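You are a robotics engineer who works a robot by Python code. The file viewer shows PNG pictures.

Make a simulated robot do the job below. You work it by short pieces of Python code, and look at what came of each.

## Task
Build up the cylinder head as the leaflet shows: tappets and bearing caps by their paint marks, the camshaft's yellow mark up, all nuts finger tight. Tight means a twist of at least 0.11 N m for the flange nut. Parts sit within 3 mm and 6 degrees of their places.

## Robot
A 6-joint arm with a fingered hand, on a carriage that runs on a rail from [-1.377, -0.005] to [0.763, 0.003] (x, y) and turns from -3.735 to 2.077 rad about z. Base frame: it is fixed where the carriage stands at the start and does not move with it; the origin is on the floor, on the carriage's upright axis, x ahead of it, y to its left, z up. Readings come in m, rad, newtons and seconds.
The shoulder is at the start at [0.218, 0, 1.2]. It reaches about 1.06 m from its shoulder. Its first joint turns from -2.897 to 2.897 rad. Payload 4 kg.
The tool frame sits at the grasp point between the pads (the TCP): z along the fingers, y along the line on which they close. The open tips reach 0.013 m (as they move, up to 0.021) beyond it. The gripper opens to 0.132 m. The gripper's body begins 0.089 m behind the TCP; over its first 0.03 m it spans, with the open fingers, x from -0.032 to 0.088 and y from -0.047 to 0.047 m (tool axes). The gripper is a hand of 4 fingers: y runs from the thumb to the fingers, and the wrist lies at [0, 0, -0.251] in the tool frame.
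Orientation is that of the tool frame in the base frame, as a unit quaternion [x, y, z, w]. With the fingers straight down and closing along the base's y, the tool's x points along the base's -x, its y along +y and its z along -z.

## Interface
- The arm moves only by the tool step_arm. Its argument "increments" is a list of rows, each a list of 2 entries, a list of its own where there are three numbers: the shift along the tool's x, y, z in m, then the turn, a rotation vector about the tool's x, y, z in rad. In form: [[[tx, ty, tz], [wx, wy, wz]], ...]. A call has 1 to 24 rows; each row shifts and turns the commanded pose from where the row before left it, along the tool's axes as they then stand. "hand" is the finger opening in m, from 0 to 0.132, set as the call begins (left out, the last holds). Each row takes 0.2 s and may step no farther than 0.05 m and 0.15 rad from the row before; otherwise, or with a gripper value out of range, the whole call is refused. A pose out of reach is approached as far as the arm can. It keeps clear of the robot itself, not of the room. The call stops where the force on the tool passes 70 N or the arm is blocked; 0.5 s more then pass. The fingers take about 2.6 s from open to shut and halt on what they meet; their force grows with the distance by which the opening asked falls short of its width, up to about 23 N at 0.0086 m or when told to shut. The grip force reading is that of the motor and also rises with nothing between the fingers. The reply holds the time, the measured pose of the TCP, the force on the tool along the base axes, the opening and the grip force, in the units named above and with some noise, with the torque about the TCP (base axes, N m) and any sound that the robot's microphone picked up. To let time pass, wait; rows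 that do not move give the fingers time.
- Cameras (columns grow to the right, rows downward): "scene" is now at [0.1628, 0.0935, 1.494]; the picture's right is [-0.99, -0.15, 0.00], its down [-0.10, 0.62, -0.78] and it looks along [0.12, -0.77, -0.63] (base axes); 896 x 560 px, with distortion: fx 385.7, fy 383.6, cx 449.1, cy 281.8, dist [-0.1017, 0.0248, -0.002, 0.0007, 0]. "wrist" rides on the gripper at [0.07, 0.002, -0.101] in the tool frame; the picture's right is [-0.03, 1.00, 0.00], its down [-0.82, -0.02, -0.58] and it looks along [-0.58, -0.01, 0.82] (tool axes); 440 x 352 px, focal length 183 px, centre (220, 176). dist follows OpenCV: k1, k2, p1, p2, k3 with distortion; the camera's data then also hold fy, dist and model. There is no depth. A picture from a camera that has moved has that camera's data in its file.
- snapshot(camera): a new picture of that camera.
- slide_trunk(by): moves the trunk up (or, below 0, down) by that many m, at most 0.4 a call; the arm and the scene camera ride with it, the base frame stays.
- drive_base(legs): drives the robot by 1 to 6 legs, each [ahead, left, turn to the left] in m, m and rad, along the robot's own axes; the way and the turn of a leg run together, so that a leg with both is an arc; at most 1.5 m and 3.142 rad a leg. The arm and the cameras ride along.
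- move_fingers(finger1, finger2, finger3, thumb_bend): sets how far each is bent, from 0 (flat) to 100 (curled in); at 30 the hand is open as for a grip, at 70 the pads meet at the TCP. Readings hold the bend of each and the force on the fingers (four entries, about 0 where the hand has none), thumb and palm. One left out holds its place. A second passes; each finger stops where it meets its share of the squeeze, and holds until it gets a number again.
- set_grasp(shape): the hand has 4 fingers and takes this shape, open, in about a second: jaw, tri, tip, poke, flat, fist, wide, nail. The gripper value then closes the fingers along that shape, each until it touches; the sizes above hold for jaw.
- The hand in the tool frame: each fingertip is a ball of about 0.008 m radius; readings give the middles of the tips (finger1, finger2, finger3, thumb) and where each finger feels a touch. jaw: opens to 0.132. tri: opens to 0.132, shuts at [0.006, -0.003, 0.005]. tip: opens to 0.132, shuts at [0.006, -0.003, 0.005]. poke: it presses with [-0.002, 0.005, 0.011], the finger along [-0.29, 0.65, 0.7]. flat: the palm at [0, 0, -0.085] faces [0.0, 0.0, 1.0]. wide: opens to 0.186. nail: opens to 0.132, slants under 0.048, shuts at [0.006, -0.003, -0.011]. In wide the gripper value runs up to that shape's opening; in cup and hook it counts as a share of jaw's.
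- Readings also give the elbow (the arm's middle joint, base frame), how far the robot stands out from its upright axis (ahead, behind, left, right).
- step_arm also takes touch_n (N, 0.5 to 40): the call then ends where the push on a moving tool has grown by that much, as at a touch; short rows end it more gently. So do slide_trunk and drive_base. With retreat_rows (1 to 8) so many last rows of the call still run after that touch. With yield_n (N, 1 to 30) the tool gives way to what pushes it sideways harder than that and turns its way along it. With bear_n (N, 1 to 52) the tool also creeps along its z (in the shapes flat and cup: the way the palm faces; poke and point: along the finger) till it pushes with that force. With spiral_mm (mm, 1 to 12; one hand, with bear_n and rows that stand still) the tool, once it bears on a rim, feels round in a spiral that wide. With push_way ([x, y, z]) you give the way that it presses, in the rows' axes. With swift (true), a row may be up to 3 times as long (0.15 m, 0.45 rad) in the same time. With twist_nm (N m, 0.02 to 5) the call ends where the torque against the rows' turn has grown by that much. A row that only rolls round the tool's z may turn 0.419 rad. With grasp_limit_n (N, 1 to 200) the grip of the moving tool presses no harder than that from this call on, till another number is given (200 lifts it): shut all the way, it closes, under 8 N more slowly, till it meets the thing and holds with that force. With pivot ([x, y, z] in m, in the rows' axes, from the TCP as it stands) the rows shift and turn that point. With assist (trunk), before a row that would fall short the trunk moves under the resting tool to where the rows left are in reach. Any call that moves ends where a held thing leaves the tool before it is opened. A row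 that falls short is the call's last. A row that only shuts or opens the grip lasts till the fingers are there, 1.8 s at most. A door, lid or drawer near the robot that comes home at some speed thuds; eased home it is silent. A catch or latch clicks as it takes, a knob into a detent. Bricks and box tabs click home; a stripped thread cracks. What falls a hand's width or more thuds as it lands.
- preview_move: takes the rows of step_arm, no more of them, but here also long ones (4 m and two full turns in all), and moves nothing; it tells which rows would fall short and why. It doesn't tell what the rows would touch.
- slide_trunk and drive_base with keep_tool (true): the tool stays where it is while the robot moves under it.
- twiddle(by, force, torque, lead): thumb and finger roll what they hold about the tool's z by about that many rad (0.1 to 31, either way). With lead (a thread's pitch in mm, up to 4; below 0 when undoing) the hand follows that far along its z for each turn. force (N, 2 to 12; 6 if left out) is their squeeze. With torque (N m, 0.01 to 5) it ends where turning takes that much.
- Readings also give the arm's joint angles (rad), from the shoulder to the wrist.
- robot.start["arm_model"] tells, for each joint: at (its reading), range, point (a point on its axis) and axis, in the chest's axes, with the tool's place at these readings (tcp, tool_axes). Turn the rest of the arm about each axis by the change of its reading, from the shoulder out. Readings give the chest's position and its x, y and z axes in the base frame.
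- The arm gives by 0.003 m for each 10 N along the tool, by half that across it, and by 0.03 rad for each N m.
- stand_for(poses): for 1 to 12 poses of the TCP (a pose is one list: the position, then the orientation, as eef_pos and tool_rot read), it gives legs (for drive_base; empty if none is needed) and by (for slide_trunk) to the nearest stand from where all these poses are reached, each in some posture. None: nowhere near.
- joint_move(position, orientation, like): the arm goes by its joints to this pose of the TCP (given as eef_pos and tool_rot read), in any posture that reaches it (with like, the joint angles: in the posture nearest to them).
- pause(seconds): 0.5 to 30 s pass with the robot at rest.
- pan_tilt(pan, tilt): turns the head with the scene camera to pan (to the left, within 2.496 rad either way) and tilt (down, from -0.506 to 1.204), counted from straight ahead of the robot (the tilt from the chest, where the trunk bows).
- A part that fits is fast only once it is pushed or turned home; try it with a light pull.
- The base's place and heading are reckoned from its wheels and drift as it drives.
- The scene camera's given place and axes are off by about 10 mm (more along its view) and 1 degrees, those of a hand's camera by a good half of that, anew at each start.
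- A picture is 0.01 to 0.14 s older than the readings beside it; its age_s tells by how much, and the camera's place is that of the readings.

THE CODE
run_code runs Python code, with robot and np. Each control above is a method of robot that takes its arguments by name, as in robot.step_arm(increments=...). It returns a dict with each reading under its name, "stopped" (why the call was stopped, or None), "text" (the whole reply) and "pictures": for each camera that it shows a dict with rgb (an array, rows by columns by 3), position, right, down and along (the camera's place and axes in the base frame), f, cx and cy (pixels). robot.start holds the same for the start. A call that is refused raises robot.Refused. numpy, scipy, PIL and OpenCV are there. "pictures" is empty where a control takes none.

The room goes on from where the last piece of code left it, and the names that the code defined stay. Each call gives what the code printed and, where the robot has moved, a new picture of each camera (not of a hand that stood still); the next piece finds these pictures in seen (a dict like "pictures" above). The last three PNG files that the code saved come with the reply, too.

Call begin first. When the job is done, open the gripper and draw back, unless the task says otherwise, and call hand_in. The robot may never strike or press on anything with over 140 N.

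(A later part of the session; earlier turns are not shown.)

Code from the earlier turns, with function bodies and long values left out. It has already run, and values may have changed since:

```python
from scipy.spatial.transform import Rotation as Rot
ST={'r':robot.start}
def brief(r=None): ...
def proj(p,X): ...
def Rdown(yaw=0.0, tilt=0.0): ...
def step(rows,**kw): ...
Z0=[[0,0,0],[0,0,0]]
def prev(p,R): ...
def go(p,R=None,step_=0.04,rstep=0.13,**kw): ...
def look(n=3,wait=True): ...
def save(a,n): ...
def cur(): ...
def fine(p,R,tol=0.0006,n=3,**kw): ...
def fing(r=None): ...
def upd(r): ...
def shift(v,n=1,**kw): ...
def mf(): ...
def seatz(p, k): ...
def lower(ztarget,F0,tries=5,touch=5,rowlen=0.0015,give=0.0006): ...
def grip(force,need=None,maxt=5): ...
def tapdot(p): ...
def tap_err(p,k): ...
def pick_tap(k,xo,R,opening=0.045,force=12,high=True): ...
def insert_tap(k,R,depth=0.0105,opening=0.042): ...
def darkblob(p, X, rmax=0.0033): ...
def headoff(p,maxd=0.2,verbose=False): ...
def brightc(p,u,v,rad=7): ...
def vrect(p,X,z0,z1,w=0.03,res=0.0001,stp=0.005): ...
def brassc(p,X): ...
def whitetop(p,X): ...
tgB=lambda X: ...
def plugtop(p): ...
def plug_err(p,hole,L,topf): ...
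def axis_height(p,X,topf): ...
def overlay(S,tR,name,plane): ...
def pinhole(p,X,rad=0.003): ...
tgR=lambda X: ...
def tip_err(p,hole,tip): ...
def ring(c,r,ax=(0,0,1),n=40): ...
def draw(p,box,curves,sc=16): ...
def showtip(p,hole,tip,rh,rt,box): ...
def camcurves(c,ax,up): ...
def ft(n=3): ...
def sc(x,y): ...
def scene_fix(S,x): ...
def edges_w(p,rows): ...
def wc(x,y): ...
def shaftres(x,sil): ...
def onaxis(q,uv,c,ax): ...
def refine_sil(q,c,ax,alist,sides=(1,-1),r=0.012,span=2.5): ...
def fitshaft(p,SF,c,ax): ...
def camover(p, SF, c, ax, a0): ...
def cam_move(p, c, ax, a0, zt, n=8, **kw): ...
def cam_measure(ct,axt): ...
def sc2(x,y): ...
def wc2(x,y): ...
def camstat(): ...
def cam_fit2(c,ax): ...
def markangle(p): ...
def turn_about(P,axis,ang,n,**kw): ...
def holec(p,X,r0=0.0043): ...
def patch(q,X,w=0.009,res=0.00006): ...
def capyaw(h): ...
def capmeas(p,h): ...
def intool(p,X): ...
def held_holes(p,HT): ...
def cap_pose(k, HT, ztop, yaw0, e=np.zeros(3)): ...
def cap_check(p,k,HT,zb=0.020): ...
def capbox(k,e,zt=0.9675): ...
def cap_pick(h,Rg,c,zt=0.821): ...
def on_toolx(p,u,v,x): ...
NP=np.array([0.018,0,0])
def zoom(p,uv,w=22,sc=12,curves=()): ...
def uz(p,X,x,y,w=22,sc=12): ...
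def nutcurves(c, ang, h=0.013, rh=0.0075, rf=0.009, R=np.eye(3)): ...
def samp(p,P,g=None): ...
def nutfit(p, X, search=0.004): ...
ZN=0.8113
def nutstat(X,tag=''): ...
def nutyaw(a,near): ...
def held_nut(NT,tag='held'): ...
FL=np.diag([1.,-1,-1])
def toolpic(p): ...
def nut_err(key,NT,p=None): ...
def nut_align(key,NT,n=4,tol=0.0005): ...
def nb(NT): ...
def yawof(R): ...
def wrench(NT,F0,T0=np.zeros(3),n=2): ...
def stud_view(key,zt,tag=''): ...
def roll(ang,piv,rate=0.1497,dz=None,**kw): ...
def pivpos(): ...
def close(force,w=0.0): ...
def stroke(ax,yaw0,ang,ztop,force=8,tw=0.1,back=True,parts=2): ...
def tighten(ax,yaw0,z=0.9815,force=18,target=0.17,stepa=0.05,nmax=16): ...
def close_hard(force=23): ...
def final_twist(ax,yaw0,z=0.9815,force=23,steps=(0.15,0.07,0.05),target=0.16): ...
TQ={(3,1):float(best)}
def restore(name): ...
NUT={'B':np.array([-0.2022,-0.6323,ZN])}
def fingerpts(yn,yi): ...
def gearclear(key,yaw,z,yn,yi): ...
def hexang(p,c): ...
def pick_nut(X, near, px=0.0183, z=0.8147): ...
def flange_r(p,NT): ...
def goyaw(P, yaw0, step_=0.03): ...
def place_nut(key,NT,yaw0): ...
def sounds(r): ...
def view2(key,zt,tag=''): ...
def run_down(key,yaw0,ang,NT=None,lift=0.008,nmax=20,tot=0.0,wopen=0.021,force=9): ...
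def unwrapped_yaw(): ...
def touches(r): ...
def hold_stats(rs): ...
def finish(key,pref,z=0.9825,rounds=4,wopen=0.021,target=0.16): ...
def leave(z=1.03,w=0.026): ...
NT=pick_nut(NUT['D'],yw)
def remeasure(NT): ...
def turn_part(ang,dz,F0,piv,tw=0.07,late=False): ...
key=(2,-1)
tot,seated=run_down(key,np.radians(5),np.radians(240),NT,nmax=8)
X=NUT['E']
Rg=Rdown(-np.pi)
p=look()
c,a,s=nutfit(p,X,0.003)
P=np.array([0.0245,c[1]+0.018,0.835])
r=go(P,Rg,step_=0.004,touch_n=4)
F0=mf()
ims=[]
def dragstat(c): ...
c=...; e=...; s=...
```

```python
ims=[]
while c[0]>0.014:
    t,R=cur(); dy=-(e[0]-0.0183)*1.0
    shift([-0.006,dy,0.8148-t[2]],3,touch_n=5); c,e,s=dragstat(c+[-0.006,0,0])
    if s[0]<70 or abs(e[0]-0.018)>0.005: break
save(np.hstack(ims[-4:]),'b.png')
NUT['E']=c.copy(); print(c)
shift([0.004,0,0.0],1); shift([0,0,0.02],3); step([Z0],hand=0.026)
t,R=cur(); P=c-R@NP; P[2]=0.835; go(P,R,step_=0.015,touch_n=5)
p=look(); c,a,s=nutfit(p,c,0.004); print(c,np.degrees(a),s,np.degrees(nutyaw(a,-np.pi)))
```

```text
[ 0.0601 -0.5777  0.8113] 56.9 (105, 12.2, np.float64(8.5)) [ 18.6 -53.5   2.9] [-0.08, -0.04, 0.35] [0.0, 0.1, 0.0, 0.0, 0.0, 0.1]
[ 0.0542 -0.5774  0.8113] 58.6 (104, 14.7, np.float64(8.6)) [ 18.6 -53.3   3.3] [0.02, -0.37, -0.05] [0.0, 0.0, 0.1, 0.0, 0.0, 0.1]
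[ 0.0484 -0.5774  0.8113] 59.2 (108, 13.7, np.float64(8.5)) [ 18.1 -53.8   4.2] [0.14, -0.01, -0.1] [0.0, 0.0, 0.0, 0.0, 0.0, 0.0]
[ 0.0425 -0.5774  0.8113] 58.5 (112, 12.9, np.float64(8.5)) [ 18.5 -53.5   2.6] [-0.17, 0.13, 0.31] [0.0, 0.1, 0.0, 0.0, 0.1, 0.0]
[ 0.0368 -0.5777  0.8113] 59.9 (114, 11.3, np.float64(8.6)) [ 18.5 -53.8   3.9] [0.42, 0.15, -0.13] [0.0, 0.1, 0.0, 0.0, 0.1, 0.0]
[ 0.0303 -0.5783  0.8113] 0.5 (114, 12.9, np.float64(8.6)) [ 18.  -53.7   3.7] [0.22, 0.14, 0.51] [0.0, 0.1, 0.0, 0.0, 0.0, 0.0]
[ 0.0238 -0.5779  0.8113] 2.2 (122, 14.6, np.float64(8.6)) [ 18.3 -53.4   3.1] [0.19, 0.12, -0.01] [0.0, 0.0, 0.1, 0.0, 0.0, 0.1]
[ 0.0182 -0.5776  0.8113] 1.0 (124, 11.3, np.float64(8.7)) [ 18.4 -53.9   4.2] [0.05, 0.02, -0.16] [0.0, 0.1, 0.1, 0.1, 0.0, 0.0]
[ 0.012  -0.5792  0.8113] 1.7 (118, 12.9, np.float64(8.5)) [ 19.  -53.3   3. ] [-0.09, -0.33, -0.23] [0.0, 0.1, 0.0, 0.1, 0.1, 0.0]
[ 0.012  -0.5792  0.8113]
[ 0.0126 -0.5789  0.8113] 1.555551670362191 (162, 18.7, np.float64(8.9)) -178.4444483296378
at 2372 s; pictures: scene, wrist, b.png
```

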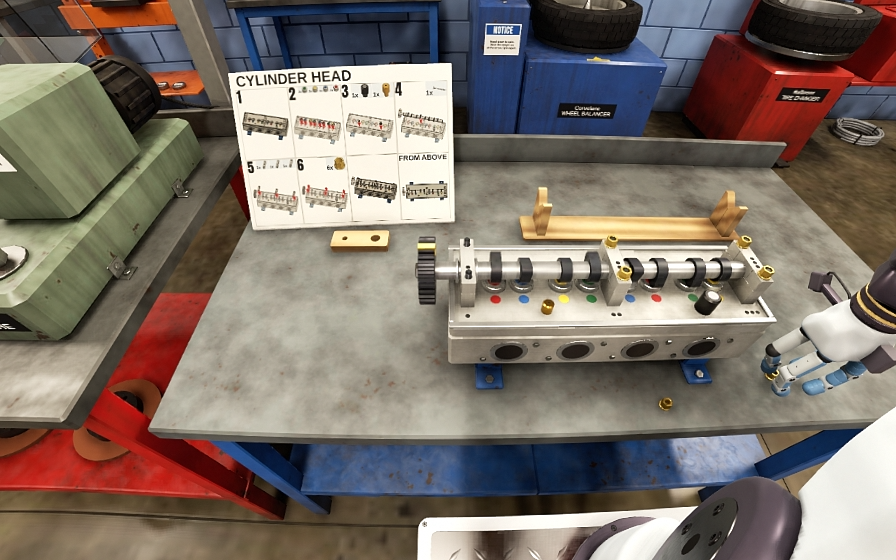

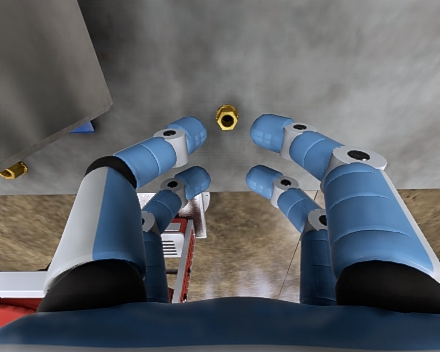

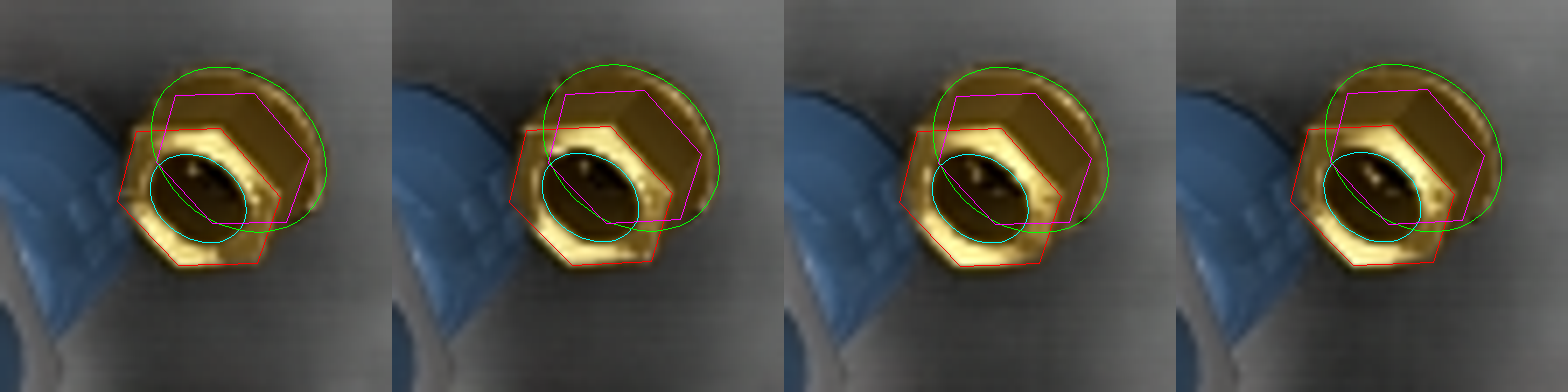

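```python
NT=pick_nut(c,-np.pi); print(flange_r(look(),NT))
shift([-0.01,0.005,0.01],3,touch_n=5)
key=(1,-1); b=place_nut(key,NT,np.radians(-20))
```

```text
seen [ 0.0126 -0.5789  0.8113] 1.7 (159, 19.2, np.float64(8.9))
open nut [17.7  0.4  3.5] rel 29.9 125 ff [0.0, 0.1, 0.0, 0.0, 0.1] gf 0.0 w 0.0273 tips [[18.6, 20.8, 5.4], [18.3, -21.2, 4.7]]
[0.13 0.19 0.04]
shut nut [17.4  1.9  3.4] rel 29.8 144 ff [7.1, 0.1, 0.0, 0.0, 7.1] gf 7.6 w 0.0033 tips [[17.9, 14.1, 5.9], [18.1, -9.9, 5.4]]
lifted [17.4  1.9  3.4] (128, 17.6, np.float64(9.0)) [6.9, 0.1, 0.1, 0.0, 7.0, 0.0]
8.70000000000001
 in hand [17.6  2.1  3.4] (67, 2.1, np.float64(8.7)) tips y 2.1
  e [-0.1 -0.1 -0. ] stud-nutbottom [ 0.4 -0.9 -5.5]
  e [-0.1 -0.3  0. ] stud-nutbottom [ 0.3  0.6 -5.1]
  e [-0.3  0.1  0. ] stud-nutbottom [-1.   0.6 -5.7]
  e [ 0.6 -0.2  0. ] stud-nutbottom [ 0.1 -0.4 -5.2]
 flange 8.400000000000007 [6.8, 0.0, 0.1, 0.0, 6.8, 0.1]
  e [0.2 0.4 0. ] stud-nutbottom [ 0.8 -0.1 -1.5]
  e [0.2 0.6 0. ] stud-nutbottom [ 0.  -0.2 -1.1]
   [ 0.4908 -0.696   0.9793] [-0.2  0.  -0.2]
   [ 0.491  -0.697   0.9783] [-0.  -0.1  0.1]
   [ 0.4909 -0.6968  0.977 ] [-0.3 -0.   0.1]
   [ 0.4905 -0.6962  0.976 ] [-0.3  0.   0.2]
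   [ 0.4905 -0.6964  0.9753] [ 0.1 -0.  -0.2]
   [ 0.4909 -0.6969  0.9732] [ 0.3 -1.1 -0. ]
   [ 0.4913 -0.697   0.9722] [ 0.  -1.5 -1.3]
   [ 0.4901 -0.6976  0.9726] [-0.5 -0.8  1.1]
   [ 0.4903 -0.6978  0.9723] [-0.4 -0.   2.7]
 flange 8.100000000000009
at 2416 s; pictures: scene, wrist, a.png
```

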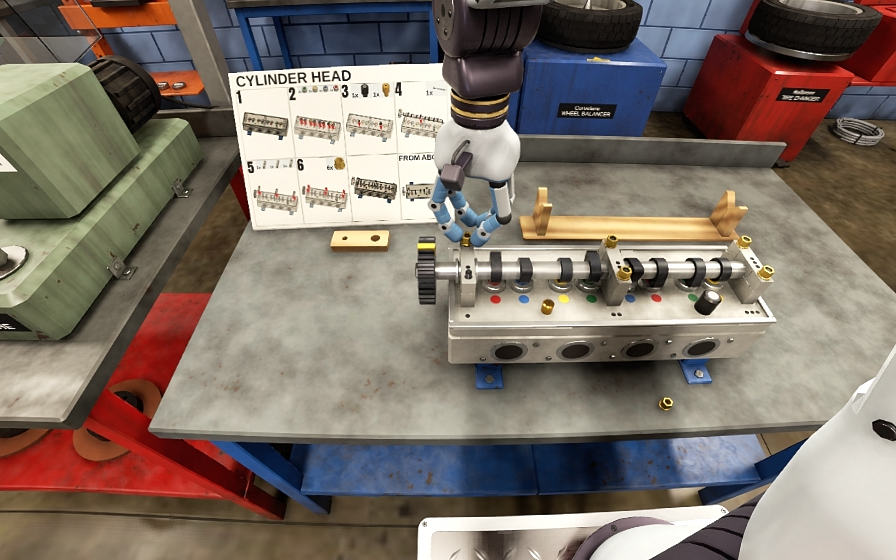

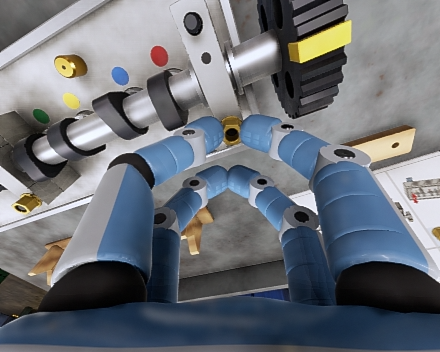

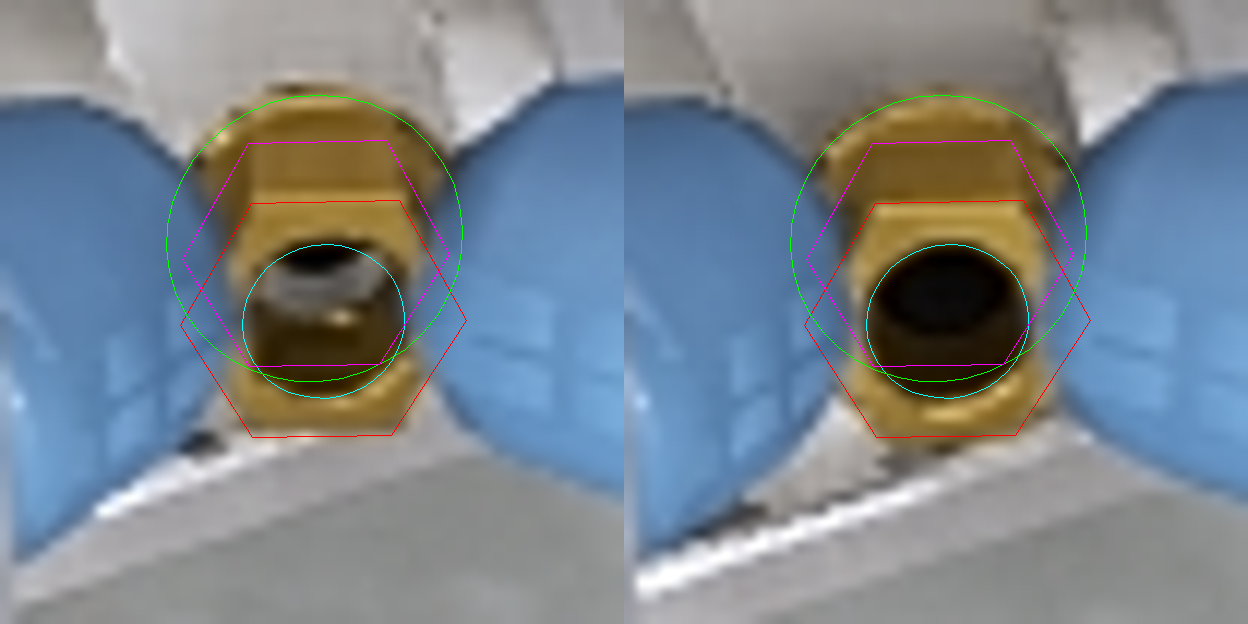

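```python
tot,seated=run_down(key,np.radians(-20),np.radians(120),NT,nmax=12,lift=0.006)
if not seated: tot,seated=run_down(key,np.radians(-20),np.radians(60),None,nmax=4,lift=0,tot=tot)
print(np.degrees(tot),seated)
p,c,a,_,_=view2(key,0.979)
save(zoom(p,proj(p,c),30,13,nutcurves(c,a,0.0113,0.0074,0.0083)),'a.png')
```

```text
0 total 120  | [-0.7  0.8  0.7] 0.022 z0.9864
 view yaw -20 off [-0.1 -0.5] rel 2.6 0.2 128 tool [16.7 -0.3  2.8]
1 total 240  | [ 0.4 -1.1  0.3] 0.039 z0.9853
 view yaw -20 off [-0.  -0.3] rel 5.1 0.2 129 tool [18.2 -0.3  3. ]
2 total 360  | [ 3.4  0.9 -0.5] 0.001 z0.9854
 view yaw -20 off [-0.  -0.4] rel 3.8 0.28 133 tool [18.6 -0.2  3.2]
3 total 480  | [1.  1.8 0.2] 0.003 z0.9855
 view yaw -20 off [-0.  -0.2] rel 2.4 0.24 128 tool [18.8  0.3  2.3]
4 total 600  | [3.2 1.5 0.3] 0.026 z0.9842
 view yaw -20 off [-0.1 -0.5] rel 5.3 0.2 125 tool [17.8  0.1  3.4]
5 total 720  | [ 0.5 -0.7 -0.2] 0.000 z0.9838
 view yaw -20 off [-0.4 -0.1] rel 2.8 0.17 126 tool [17.9  0.7  2.9]
6 total 840  | [-1.4  0.3 -0.5] 0.024 z0.9846
 view yaw -20 off [ 0.1 -0.5] rel 2.7 0.21 123 tool [18.1 -0.5  3.3]
7 total 960  | [-1.  -2.1  0. ] 0.050 z0.9831
 view yaw -20 off [-0.1 -0.1] rel 4.1 0.17 124 tool [18.2 -0.9  3.3]
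8 total 1080  | [ 0.4 -1.9 -0.4] 0.008 z0.9832
 view yaw -20 off [ 0.  -0.4] rel 6.1 0.21 127 tool [18.6 -1.3  3.2]
9 total 1200  | [1.9 1.2 0.4] 0.023 z0.9830
 view yaw -20 off [-0.2 -0.1] rel 1.5 0.2 122 tool [18.  -0.   2.9]
10 total 1320  | [ 1.6 -1.  -0.1] -0.011 z0.9825
 view yaw -20 off [-0.1  0. ] rel -0.1 0.22 133 tool [18.8 -0.5  3.3]
11 total 1441  | [-1.9  0.  -0.3] 0.007 z0.9823
 view yaw -20 off [ 0.1 -0.3] rel 2.9 0.23 131 tool [19.  -1.1  4.6]
0 total 1501  | [-7.4 -1.8 -0.3] 0.045 z0.9829
1501.154787485441 True
 view yaw -80 off [-0.1  0.4] rel -29.7 0.23 158 tool [20.1 -1.3  3.8]
at 2588 s; pictures: scene, wrist, a.png
```

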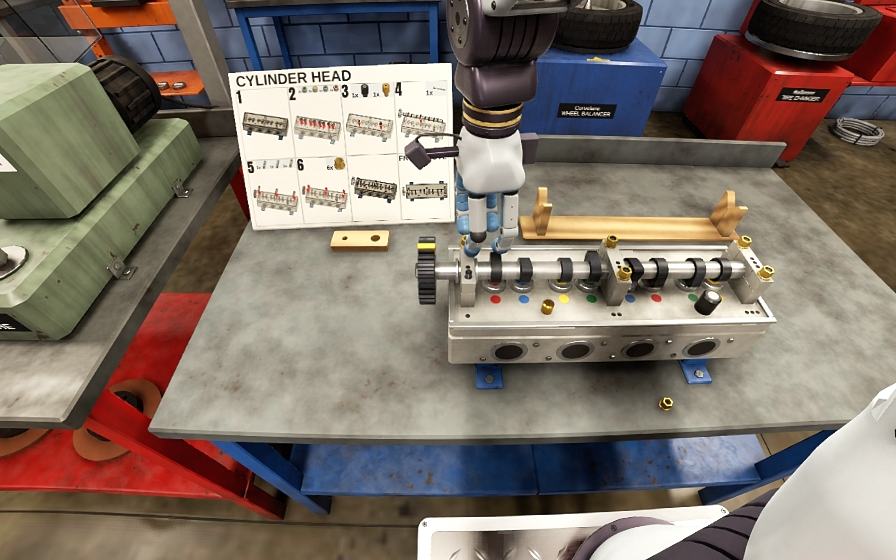

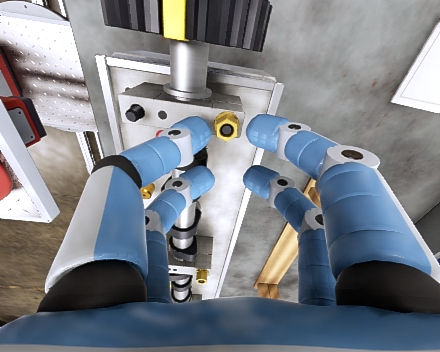

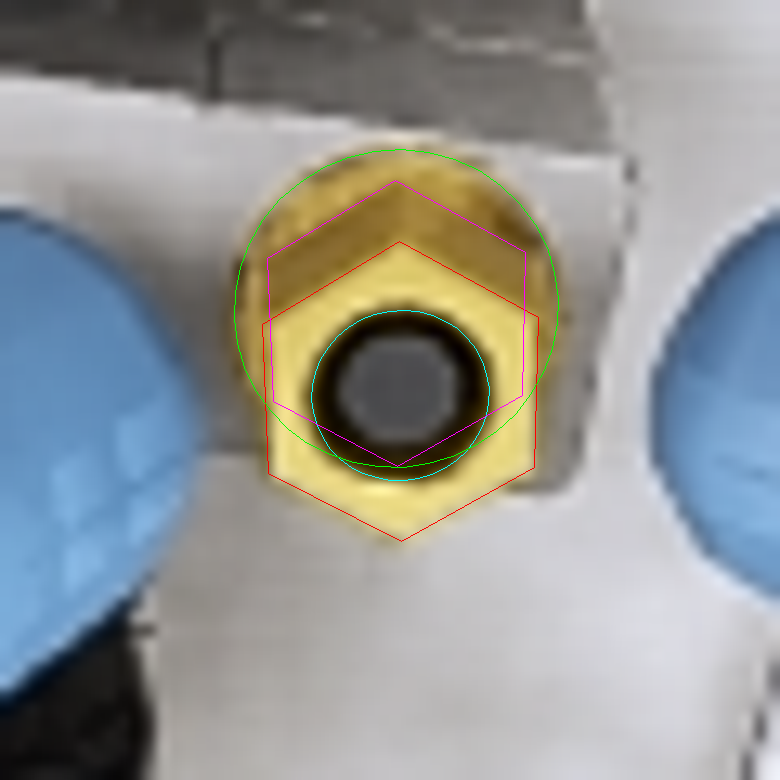

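```python
p,c,a=finish(key,np.radians(-38),z=0.9827,rounds=6,wopen=0.019); print(TQ)
save(zoom(p,proj(p,c),30,13,nutcurves(c,a,0.0113,0.0074,0.0083)),'a.png')
```

```text
view yaw -80 off [-0.1  0.4] rel 29.9 0.22 157 tool [20.1 -1.3  3.8]
 view yaw -51 off [-0.1 -0.3] rel -1.5 0.21 152 tool [18.4 -0.3  5. ]
 view yaw -55 off [ 0.  -0.5] rel 1.8 0.25 155 tool [17.8  0.7  4.4]
 view yaw -55 off [-0.  -0.3] rel 1.4 0.23 156 tool [18.6 -0.5  3.3]
 view yaw -55 off [ 0.  -0.3] rel 2.3 0.24 155 tool [18.6 -0.5  3.4]
 grip [ 0.4904 -0.6977  0.9824] [-0.7  0.4  0.2] 0.011 [20.7, 0.0, 0.1, 0.1, 21.8, 0.0]
  8.3 [-1.3  0.2 -0.2] held 0.126 NOT CLEAN [-0.14 -0.15] [[20.2, 13.1, 14.9], [18.7, -7.1, 4.8]] [21.2, 0.0, 0.0, 0.0, 23.5]
 view yaw -63 off [-0.1 -0.3] rel 11.5 0.2 156 tool [17.9 -0.4  3.5]
 nut turned -0.4 top 0
 view yaw -51 off [-0.2 -0.1] rel -1.5 0.23 156 tool [18.   0.8  4. ]
 view yaw -55 off [-0.2 -0.4] rel 1.1 0.23 152 tool [17.9 -0.3  4.5]
 grip [ 0.4903 -0.6968  0.9832] [0.2 0.1 0.2] 0.035 [21.4, 0.0, 0.0, 0.0, 21.5, 0.0]
  8.4 [ 1.4 -2.   0.2] held 0.114 clean [-0.03  0.04] [[18.2, 6.9, 4.7], [17.9, -6.7, 4.9]] [23.3, 0.0, 0.0, 0.0, 20.9]
  12.2 [ 2.2 -0.5  0.2] held 0.123 clean [-0.03  0.04] [[16.9, 7.2, 4.9], [18.0, -7.3, 5.1]] [23.1, 0.0, 0.0, 0.0, 21.7]
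  15.8 [-0.6 -3.5 -2.3] held 0.117 clean [-0.03  0.04] [[17.2, 7.0, 5.0], [18.4, -7.0, 5.0]] [23.7, 0.0, 0.0, 0.1, 21.2]
  18.4 [-0.7 -2.7 -0.6] held 0.117 clean [-0.02  0.04] [[16.8, 6.9, 5.1], [18.6, -7.0, 5.0]] [23.4, 0.0, 0.1, 0.0, 21.0]
  21.0 [-0.3 -3.1 -1.2] held 0.150 clean [-0.    0.04] [[16.8, 7.2, 4.9], [19.2, -7.1, 5.2]] [23.4, 0.0, 0.1, 0.0, 20.8]
 view yaw -76 off [-0.  -0.7] rel 13.3 0.21 156 tool [17.5  0.6  5.6]
 nut turned 9.8 top 0.15
{(3, 1): 0.17675246252921198, (3, -1): 0.16, (2, 1): 0.167, (2, -1): 0.164, (1, -1): 0.15}
at 2645 s; pictures: scene, wrist, a.png
```

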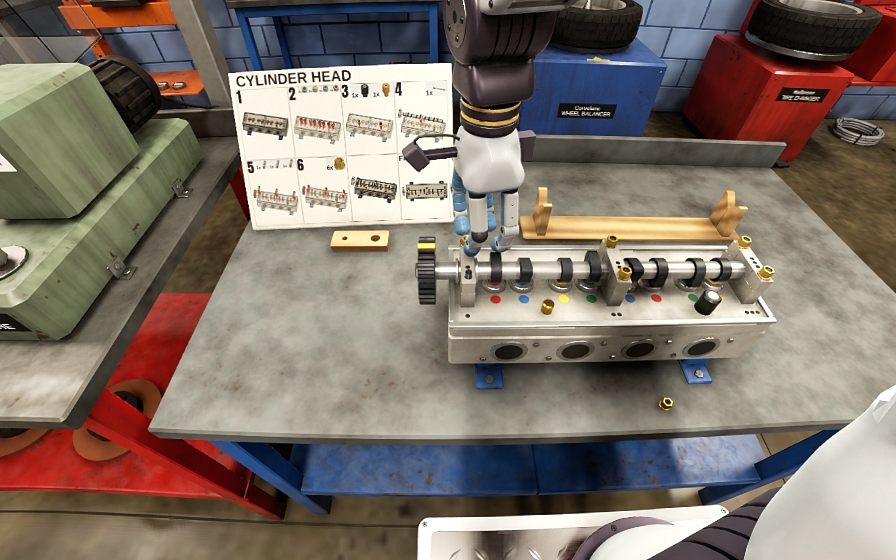

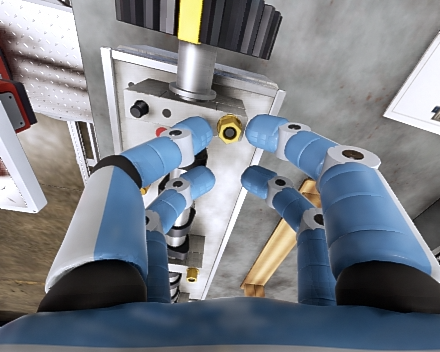

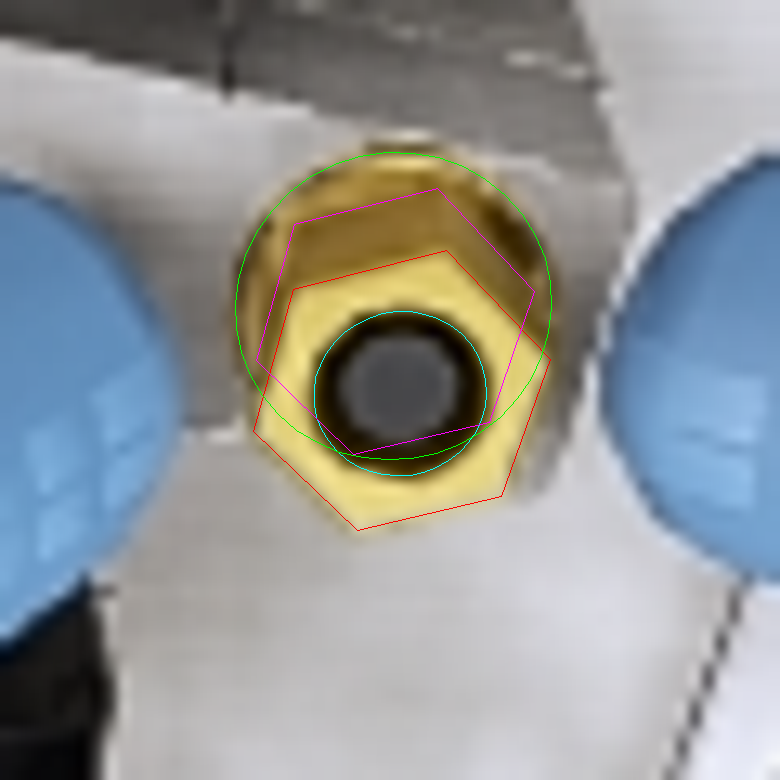

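```python
step([Z0]*2,hand=0.018); fing()
p,c,a=finish(key,np.radians(-25),z=0.9822,rounds=2,wopen=0.018); print(TQ)
save(zoom(p,proj(p,c),30,13,nutcurves(c,a,0.0113,0.0074,0.0083)),'a.png')
```

```text
tips [[0.0184, 0.0168, 0.0047], [-0.0177, 0.0156, 0.0045], [-0.0185, -0.0159, 0.0055], [0.0178, -0.0174, 0.0051]] ff [0.1, 0.0, 0.0, 0.1, 0.0, 0.1] bend [65.0, 65.0, 65.0, 64.0]
  > mean force: [0.25, -0.24, -0.22]
  > joints allow a turn about the tool's z of: [2.793, -3.142]
 view yaw -76 off [0.2 0.1] rel 14.3 0.2 157 tool [17.5  0.3  5.2]
 view yaw -2 off [ 0.  -0.3] rel -1.1 0.31 122 tool [17.8 -1.3  4.8]
 view yaw -5 off [-0.1 -0.2] rel 1.4 0.32 123 tool [18.   0.1  2.3]
 view yaw -5 off [-0.1 -0.1] rel 1.6 0.29 122 tool [18.1  0.1  3.4]
 grip [ 0.4906 -0.6967  0.9822] [-1.7 -0.1 -0.1] 0.038 [19.0, 0.1, 0.0, 0.0, 21.0, 0.0]
  8.0 [-0.1  2.   0.1] held 0.108 clean [-0.07  0.02] [[18.4, 7.0, 4.4], [18.9, -6.3, 3.9]] [20.5, 0.0, 0.1, 0.0, 20.8]
  12.1 [-2.4  1.3  0. ] held 0.141 clean [-0.07 -0.  ] [[17.1, 6.7, 4.2], [19.4, -6.9, 3.9]] [20.5, 0.1, 0.1, 0.0, 23.2]
  15.1 [-1.4 -0.2  0.2] held 0.147 clean [-0.05  0.01] [[17.1, 7.0, 4.1], [18.9, -6.8, 3.9]] [21.5, 0.0, 0.0, 0.0, 22.9]
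  17.8 [-1.3  0.4  0.1] held 0.162 clean [-0.05  0.01] [[17.0, 7.2, 4.2], [19.2, -7.0, 4.0]] [21.2, 0.0, 0.1, 0.0, 22.3]
 view yaw -23 off [-0.3  0. ] rel 8.2 0.16 130 tool [18.2 -0.2  3.4]
 nut turned 12.4 top 0.162
{(3, 1): 0.17675246252921198, (3, -1): 0.16, (2, 1): 0.167, (2, -1): 0.164, (1, -1): 0.162}
at 2683 s; pictures: scene, wrist, a.png
```

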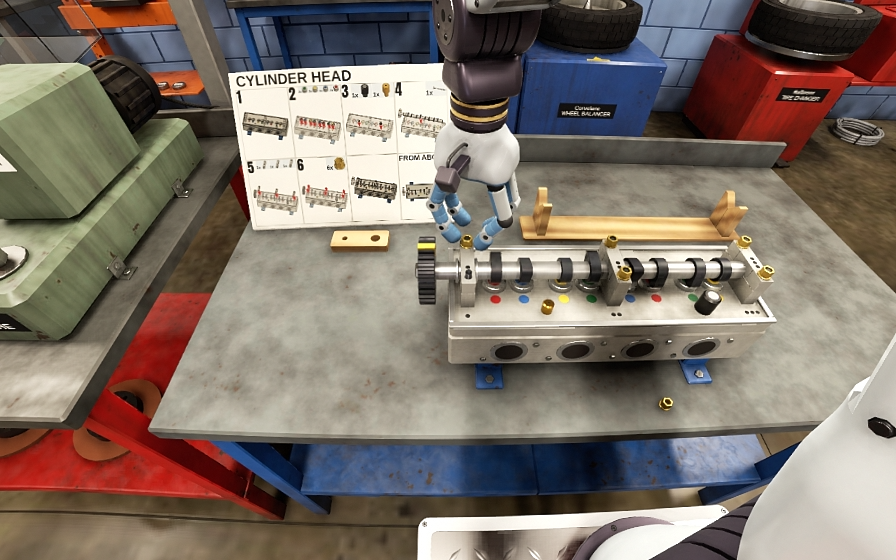

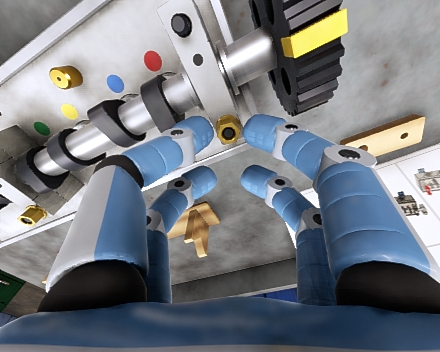

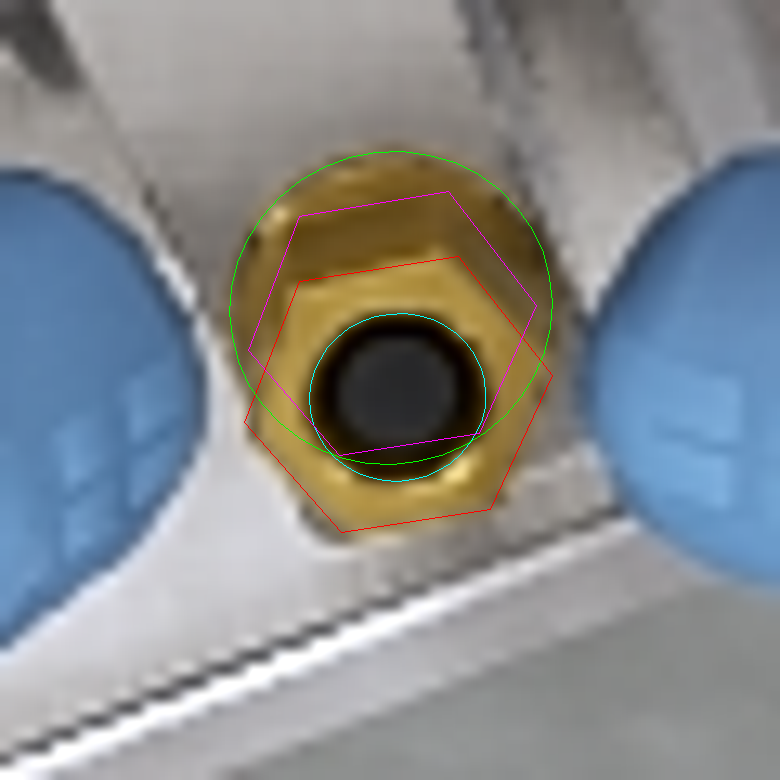

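```python
leave(z=1.04)
X=NUT['F']; Rg=Rdown(0); FP=np.array([-0.018,0,0]); P=X-Rg@FP
poses=[[float(P[0]),float(P[1]),z,*map(float,Rot.from_matrix(Rg).as_quat())] for z in (0.8145,0.9)]
print(robot.stand_for(poses=poses)['text'])
go([0.30,-0.66,1.04],Rdown(-0.35))
r=upd(robot.slide_trunk(by=0.2)); brief(); print(r['chest position'],r['joint angles'])
print(prev([P[0],P[1],0.95],Rg)); print(prev([P[0],P[1],0.8145],Rg))
```

```text
legs: []
by: 0.2
t 2691.1 pos [0.3006, -0.6599, 1.2394] z [ 0.004  0.005 -1.   ] y [ 0.938 -0.345  0.002] F [0.5, -1.0, -0.5] T [0.0, 0.0, 0.03] w 0.0257 gf 0.0 stop None
[0.3259, -0.1743, 1.2483] [0.063, 0.251, 0.0, 1.861, 0.003, 1.033, -1.274]
every row is in reach
fingertips at the last pose, as now bent (base frame): [[0.225, -0.502, 0.946], [0.225, -0.538, 0.946], [0.183, -0.538, 0.946], [0.183, -0.501, 0.946]]
every row is in reach
fingertips at the last pose, as now bent (base frame): [[0.225, -0.502, 0.81], [0.225, -0.538, 0.81], [0.183, -0.538, 0.81], [0.183, -0.501, 0.81]]
at 2691 s; pictures: scene, wrist
```

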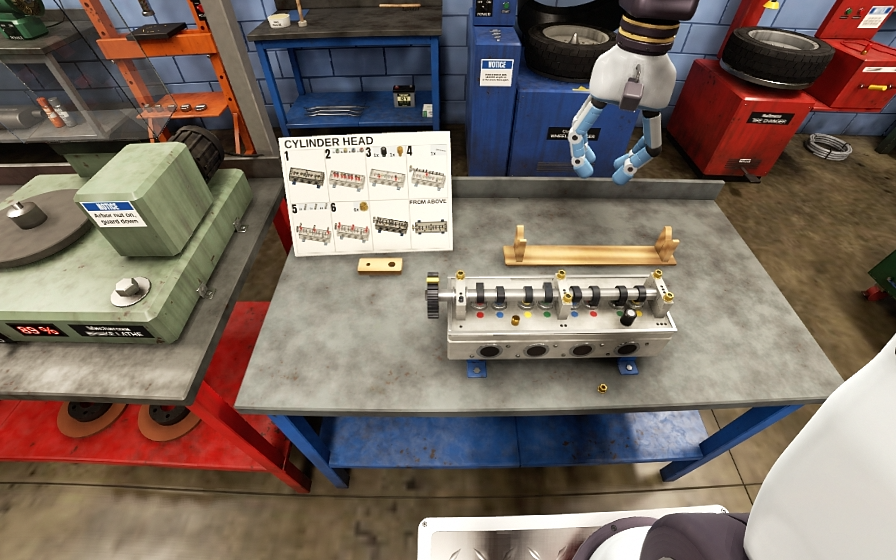

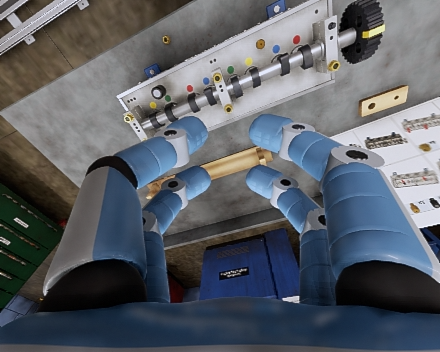

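```python
go([P[0],P[1],1.05],Rg,step_=0.035); go([P[0],P[1],0.93],Rg,step_=0.025,touch_n=10); go([P[0],P[1],0.85],Rg,step_=0.012,touch_n=5); print(fine([P[0],P[1],0.85],Rg))
p=look(); c,a,s=nutfit(p,NUT['F'],0.006); print(c,np.degrees(a),s,intool(p,c),np.degrees(nutyaw(a,0)),np.degrees(hexang(p,c)[0]))
save(zoom(p,proj(p,c),30,13,nutcurves(c,a,0.0113,0.0074,0.0083)),'a.png')
```

```text
(array([ 0.4357, -0.9586,  0.4862]), array([-4.6651,  0.3154, -5.6432]))
[ 0.203  -0.5383  0.8113] 0.030663931913455098 (87, 6.4, np.float64(8.7)) [-0.0179 -0.0011  0.0391] 0.030663931913455098 59.58254149408498
at 2704 s; pictures: scene, wrist, a.png
```

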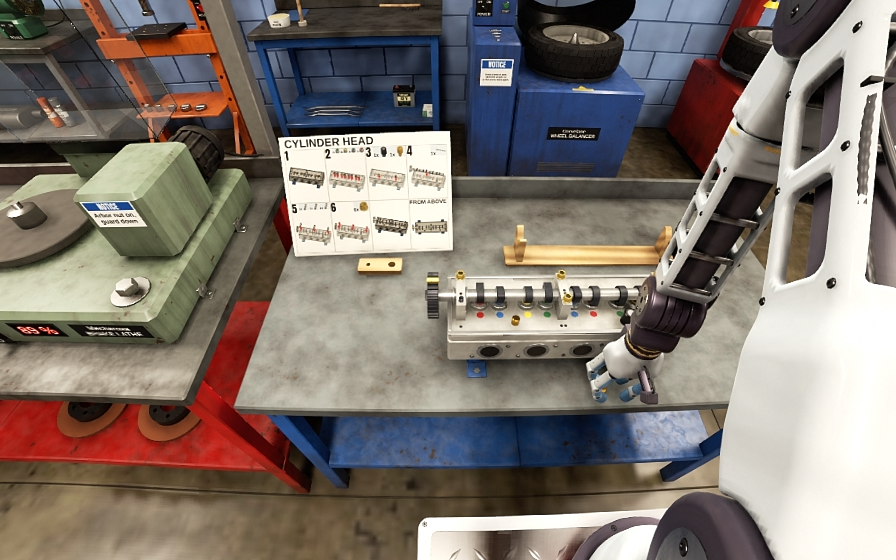

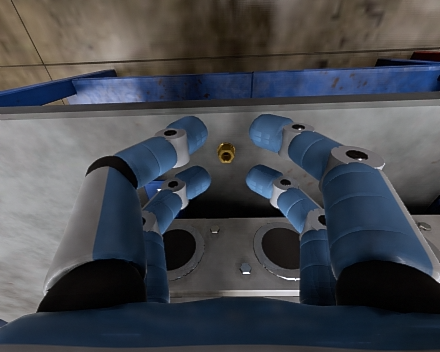

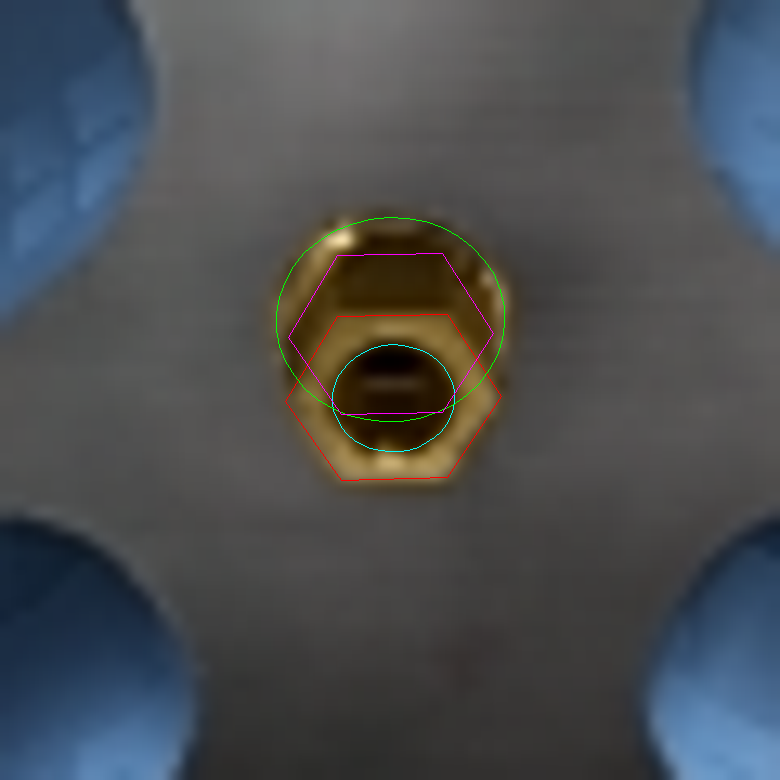

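```python
Rg=Rdown(0.0); P=c-Rg@FP; P[2]=0.828; r=go(P,Rg,step_=0.006,touch_n=5); assert not r['stopped']; fine(P,Rg,n=2,touch_n=5)
p=look(); c,a,s=nutfit(p,c,0.002); print(c,np.degrees(a),s); P=c-Rg@FP; P[2]=0.817; F0=mf()
r=go(P,Rg,step_=0.004,touch_n=5); assert not r['stopped']
P[2]=0.8147; fine(P,Rg,tol=0.0004,n=2,touch_n=4)
for i in range(3):
    p,c,a=nutstat(c,'open'); e=intool(p,c)-FP
    if abs(e[0])<0.0009 and abs(e[1])<0.001 and e[2]<0.0043: break
    shift(p['R']@np.array([e[0],e[1],max(0,e[2]-0.0035)]),touch_n=4)
print(mf()-F0)
step([Z0]*2,hand=0.0,grasp_limit_n=6); mf(); mf(); step([Z0],hand=0.0,grasp_limit_n=7); mf()
p,c,a=nutstat(c,'shut'); NTF=intool(p,c); zg=p['t'][2]; fing()
shift([0,0,0.008],2); p2=look(); fing()
save(np.hstack([zoom(qq,proj(qq,FL@NTF),26,12,nutcurves(FL@NTF,np.pi/2,0.0113,0.0074,0.0083)) for qq in (toolpic(p),toolpic(p2))]),'a.png')
```

```text
[ 0.2029 -0.539   0.8113] 57.35042011649986 (67, 7.8, np.float64(8.9))
  >> 2710.5 stopped in row 1: the force on the tool changed by as much as was asked; the commanded pose now lies on the row's line, as far along as the tool got
STOP stopped in row 1: the force on the tool changed by as much as was asked; the commanded pose now lies on the row's line, as far along as the tool got
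open nut [-17.6  -0.    2.5] rel 29.2 68 ff [0.1, 0.3, 0.6, 0.0, 0.0] gf 0.1 w 0.0262 tips [[18.0, 20.5, 5.1], [19.3, -21.1, 4.4]]
[-0.23 -0.46  0.56]
shut nut [-17.7  -0.2   2.5] rel 29.6 38 ff [0.0, 7.4, 7.4, 0.0, 0.0] gf 7.3 w 0.0031 tips [[17.9, 6.3, 4.3], [18.5, -6.2, 4.5]]
 tips [[0.0179, 0.0063, 0.0043], [-0.0185, 0.0123, 0.005], [-0.0184, -0.0121, 0.005], [0.0185, -0.0062, 0.0045]] ff [0.0, 7.4, 7.4, 0.0, 0.0, 0.0] bend [71.0, 67.0, 68.0, 71.0]
  > mean force: [-0.26, -0.06, 0.75]
  > touch: [-, [-0.0183, 0.0069, 0.0062], [-0.0186, -0.0071, 0.0055], -]
 tips [[0.0179, 0.0063, 0.0043], [-0.0185, 0.0123, 0.005], [-0.0184, -0.0121, 0.005], [0.0185, -0.0062, 0.0045]] ff [0.1, 6.8, 6.9, 0.0, 0.1, 0.0] bend [71.0, 67.0, 68.0, 71.0]
  > mean force: [-0.14, -0.15, 0.05]
  > touch: [-, [-0.0186, 0.0063, 0.0056], [-0.0198, -0.0054, 0.0049], -]
at 2718 s; pictures: scene, wrist, a.png
```

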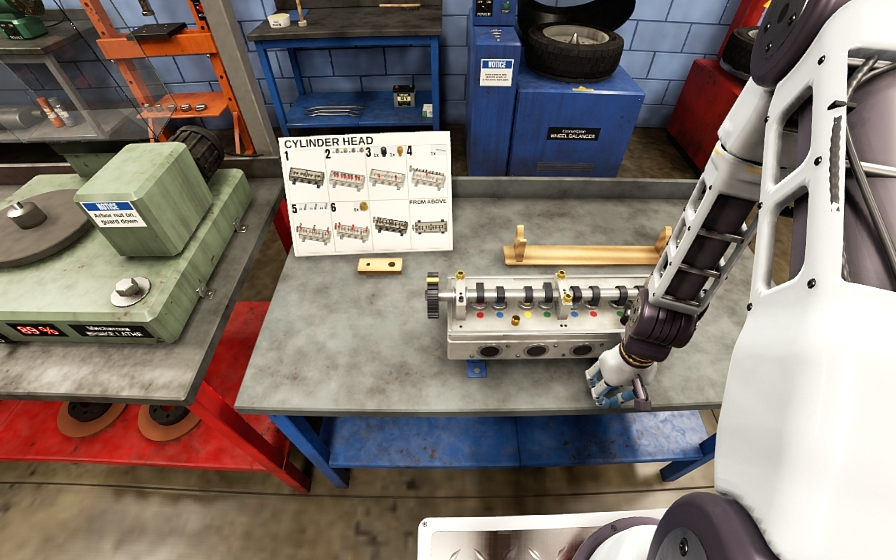

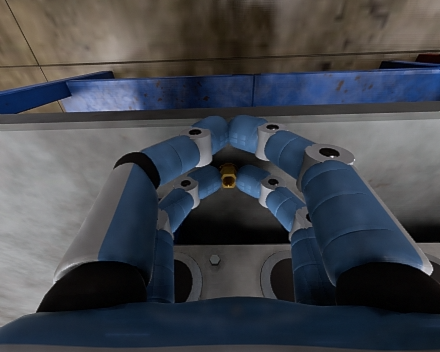

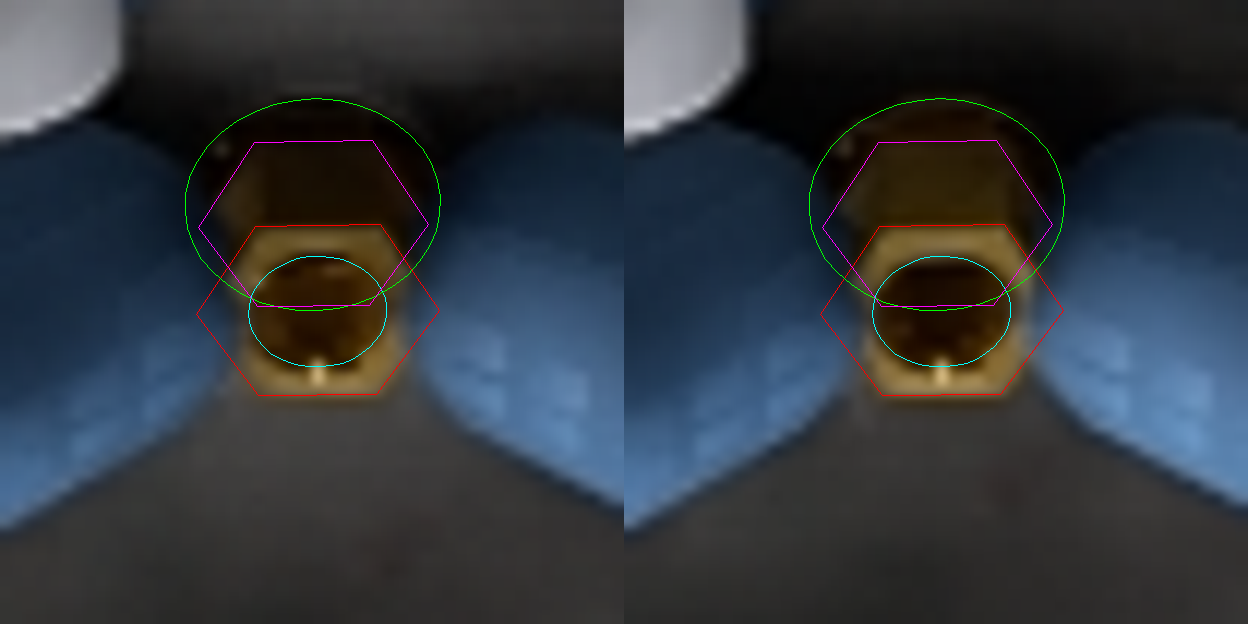

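```python
t,R=cur(); go([t[0],t[1],0.86],R,step_=0.012); go([-0.04,t[1],0.86],R,step_=0.025,touch_n=15); go([-0.04,-0.59,0.835],R,step_=0.02); fine([-0.04,-0.59,0.819],R,n=2)
F0=mf(); lower(0.8138,F0,tries=1,touch=3,rowlen=0.001)
t,R=cur(); X=t+R@NTF; X[2]=ZN
step([Z0]*3,hand=0.026); shift([0,0,0.025],4)
p=look(); c,a,s=nutfit(p,X,0.004); print(c,np.degrees(a),s); NUT['F']=c
t,R=cur(); go([t[0],-0.62,1.10],R,step_=0.04)
r=upd(robot.slide_trunk(by=-0.2)); brief(); print(r['chest position'])
yw=nutyaw(a,-1.05); Rg=Rdown(yw); P=c-Rg@NP; P[2]=0.88; goyaw(P,yw); P[2]=0.835; go(P,Rg,step_=0.012,touch_n=6)
NT=pick_nut(c,yw); print(flange_r(look(),NT))
```

```text
low [-0.0397 -0.5899  0.8143] F [0.17 0.65 0.75] T [0.01, 0.01, -0.01] stop
[-0.039  -0.6085  0.8113] 58.23320802183241 (96, 6.8, np.float64(8.6))
t 2742.5 pos [-0.0388, -0.6213, 0.9012] z [ 0.001  0.001 -1.   ] y [1.    0.008 0.001] F [-0.4, -0.5, 0.3] T [0.03, 0.0, -0.01] w 0.0264 gf 0.0 stop None
[0.3277, -0.2969, 1.0481]
seen [-0.0386 -0.6093  0.8113] 59.6 (168, 21.1, np.float64(8.8))
open nut [18.1  0.5  2.4] rel -29.8 168 ff [0.0, 2.9, 0.1, 0.1, 0.0] gf 0.2 w 0.0268 tips [[17.7, 20.5, 5.1], [17.8, -21.8, 4.6]]
[ 0.64 -0.32  3.22]
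shut nut [18.   1.5  2.1] rel -29.1 150 ff [6.6, 0.1, 0.0, 0.0, 7.5] gf 8.1 w 0.0049 tips [[18.1, 14.1, 4.3], [17.4, -9.7, 5.5]]
lifted [18.1  1.4  2.1] (121, 19.4, np.float64(8.9)) [6.4, 0.0, 0.1, 0.1, 6.5, 0.0]
8.70000000000001
at 2761 s; pictures: scene, wrist, a.png
```

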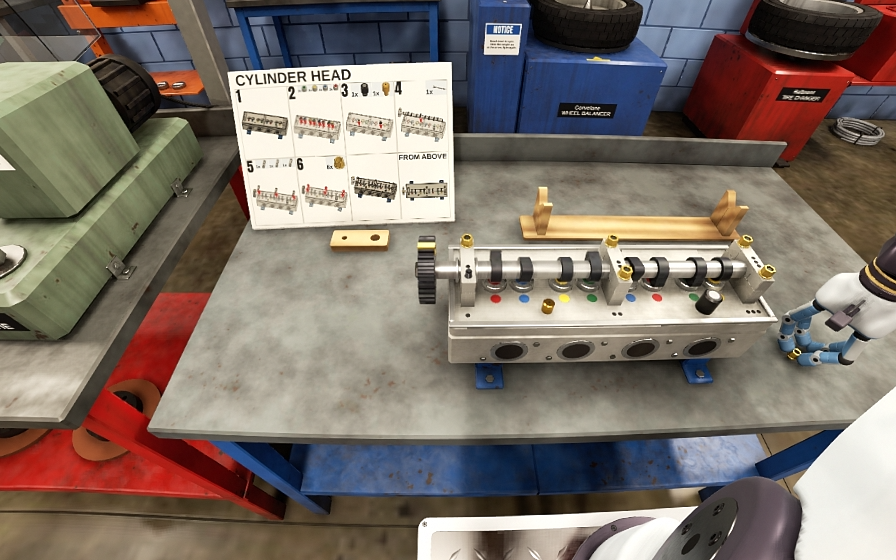

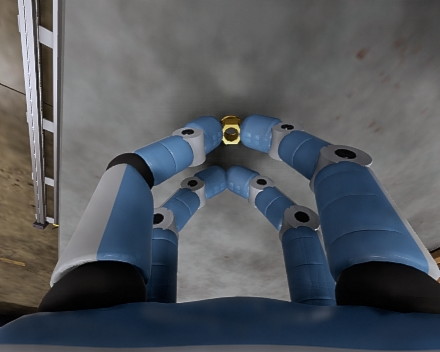

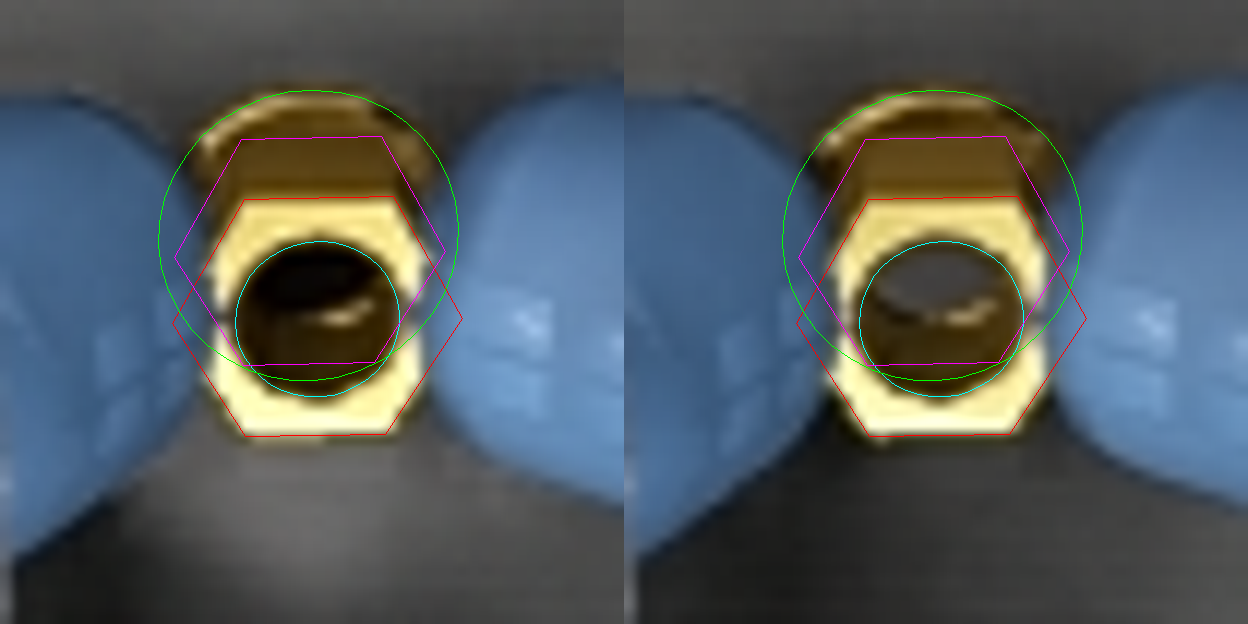

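```python
NT[2]=0.0028
key=(1,1); b=place_nut(key,NT,np.radians(-47))
```

```text
in hand [17.8  1.8  2.8] (89, 7.8, np.float64(8.7)) tips y 2.2
  e [ 0.3 -1.   0. ] stud-nutbottom [ 0.9 -0.2 -4.8]
  e [0.  0.3 0. ] stud-nutbottom [-0.2  0.8 -5.7]
  e [ 0.4 -0.4  0. ] stud-nutbottom [-0.1 -0.2 -5.8]
 flange 8.900000000000011 [6.4, 0.1, 0.0, 0.1, 6.5, 0.1]
  e [ 0.2 -0.6  0. ] stud-nutbottom [-0.7 -0.2 -1.2]
   [ 0.4916 -0.6394  0.9791] [ 0.   0.  -0.1]
   [ 0.4918 -0.639   0.9777] [ 0.3 -0.3 -0.2]
   [ 0.4916 -0.6393  0.9766] [-0.3  0.3  0. ]
   [ 0.4915 -0.6394  0.9761] [-0.5 -0.1  0.3]
   [ 0.4911 -0.6394  0.9753] [-0.1  0.4  0.3]
   [ 0.491  -0.6394  0.9738] [-1.2 -0.2  0. ]
   [ 0.491  -0.6391  0.9724] [-1.5 -0.4 -0.4]
   [ 0.4907 -0.6396  0.9722] [-1.3 -0.3  1.3]
 flange 7.700000000000007
at 2785 s; pictures: scene, wrist, a.png
```

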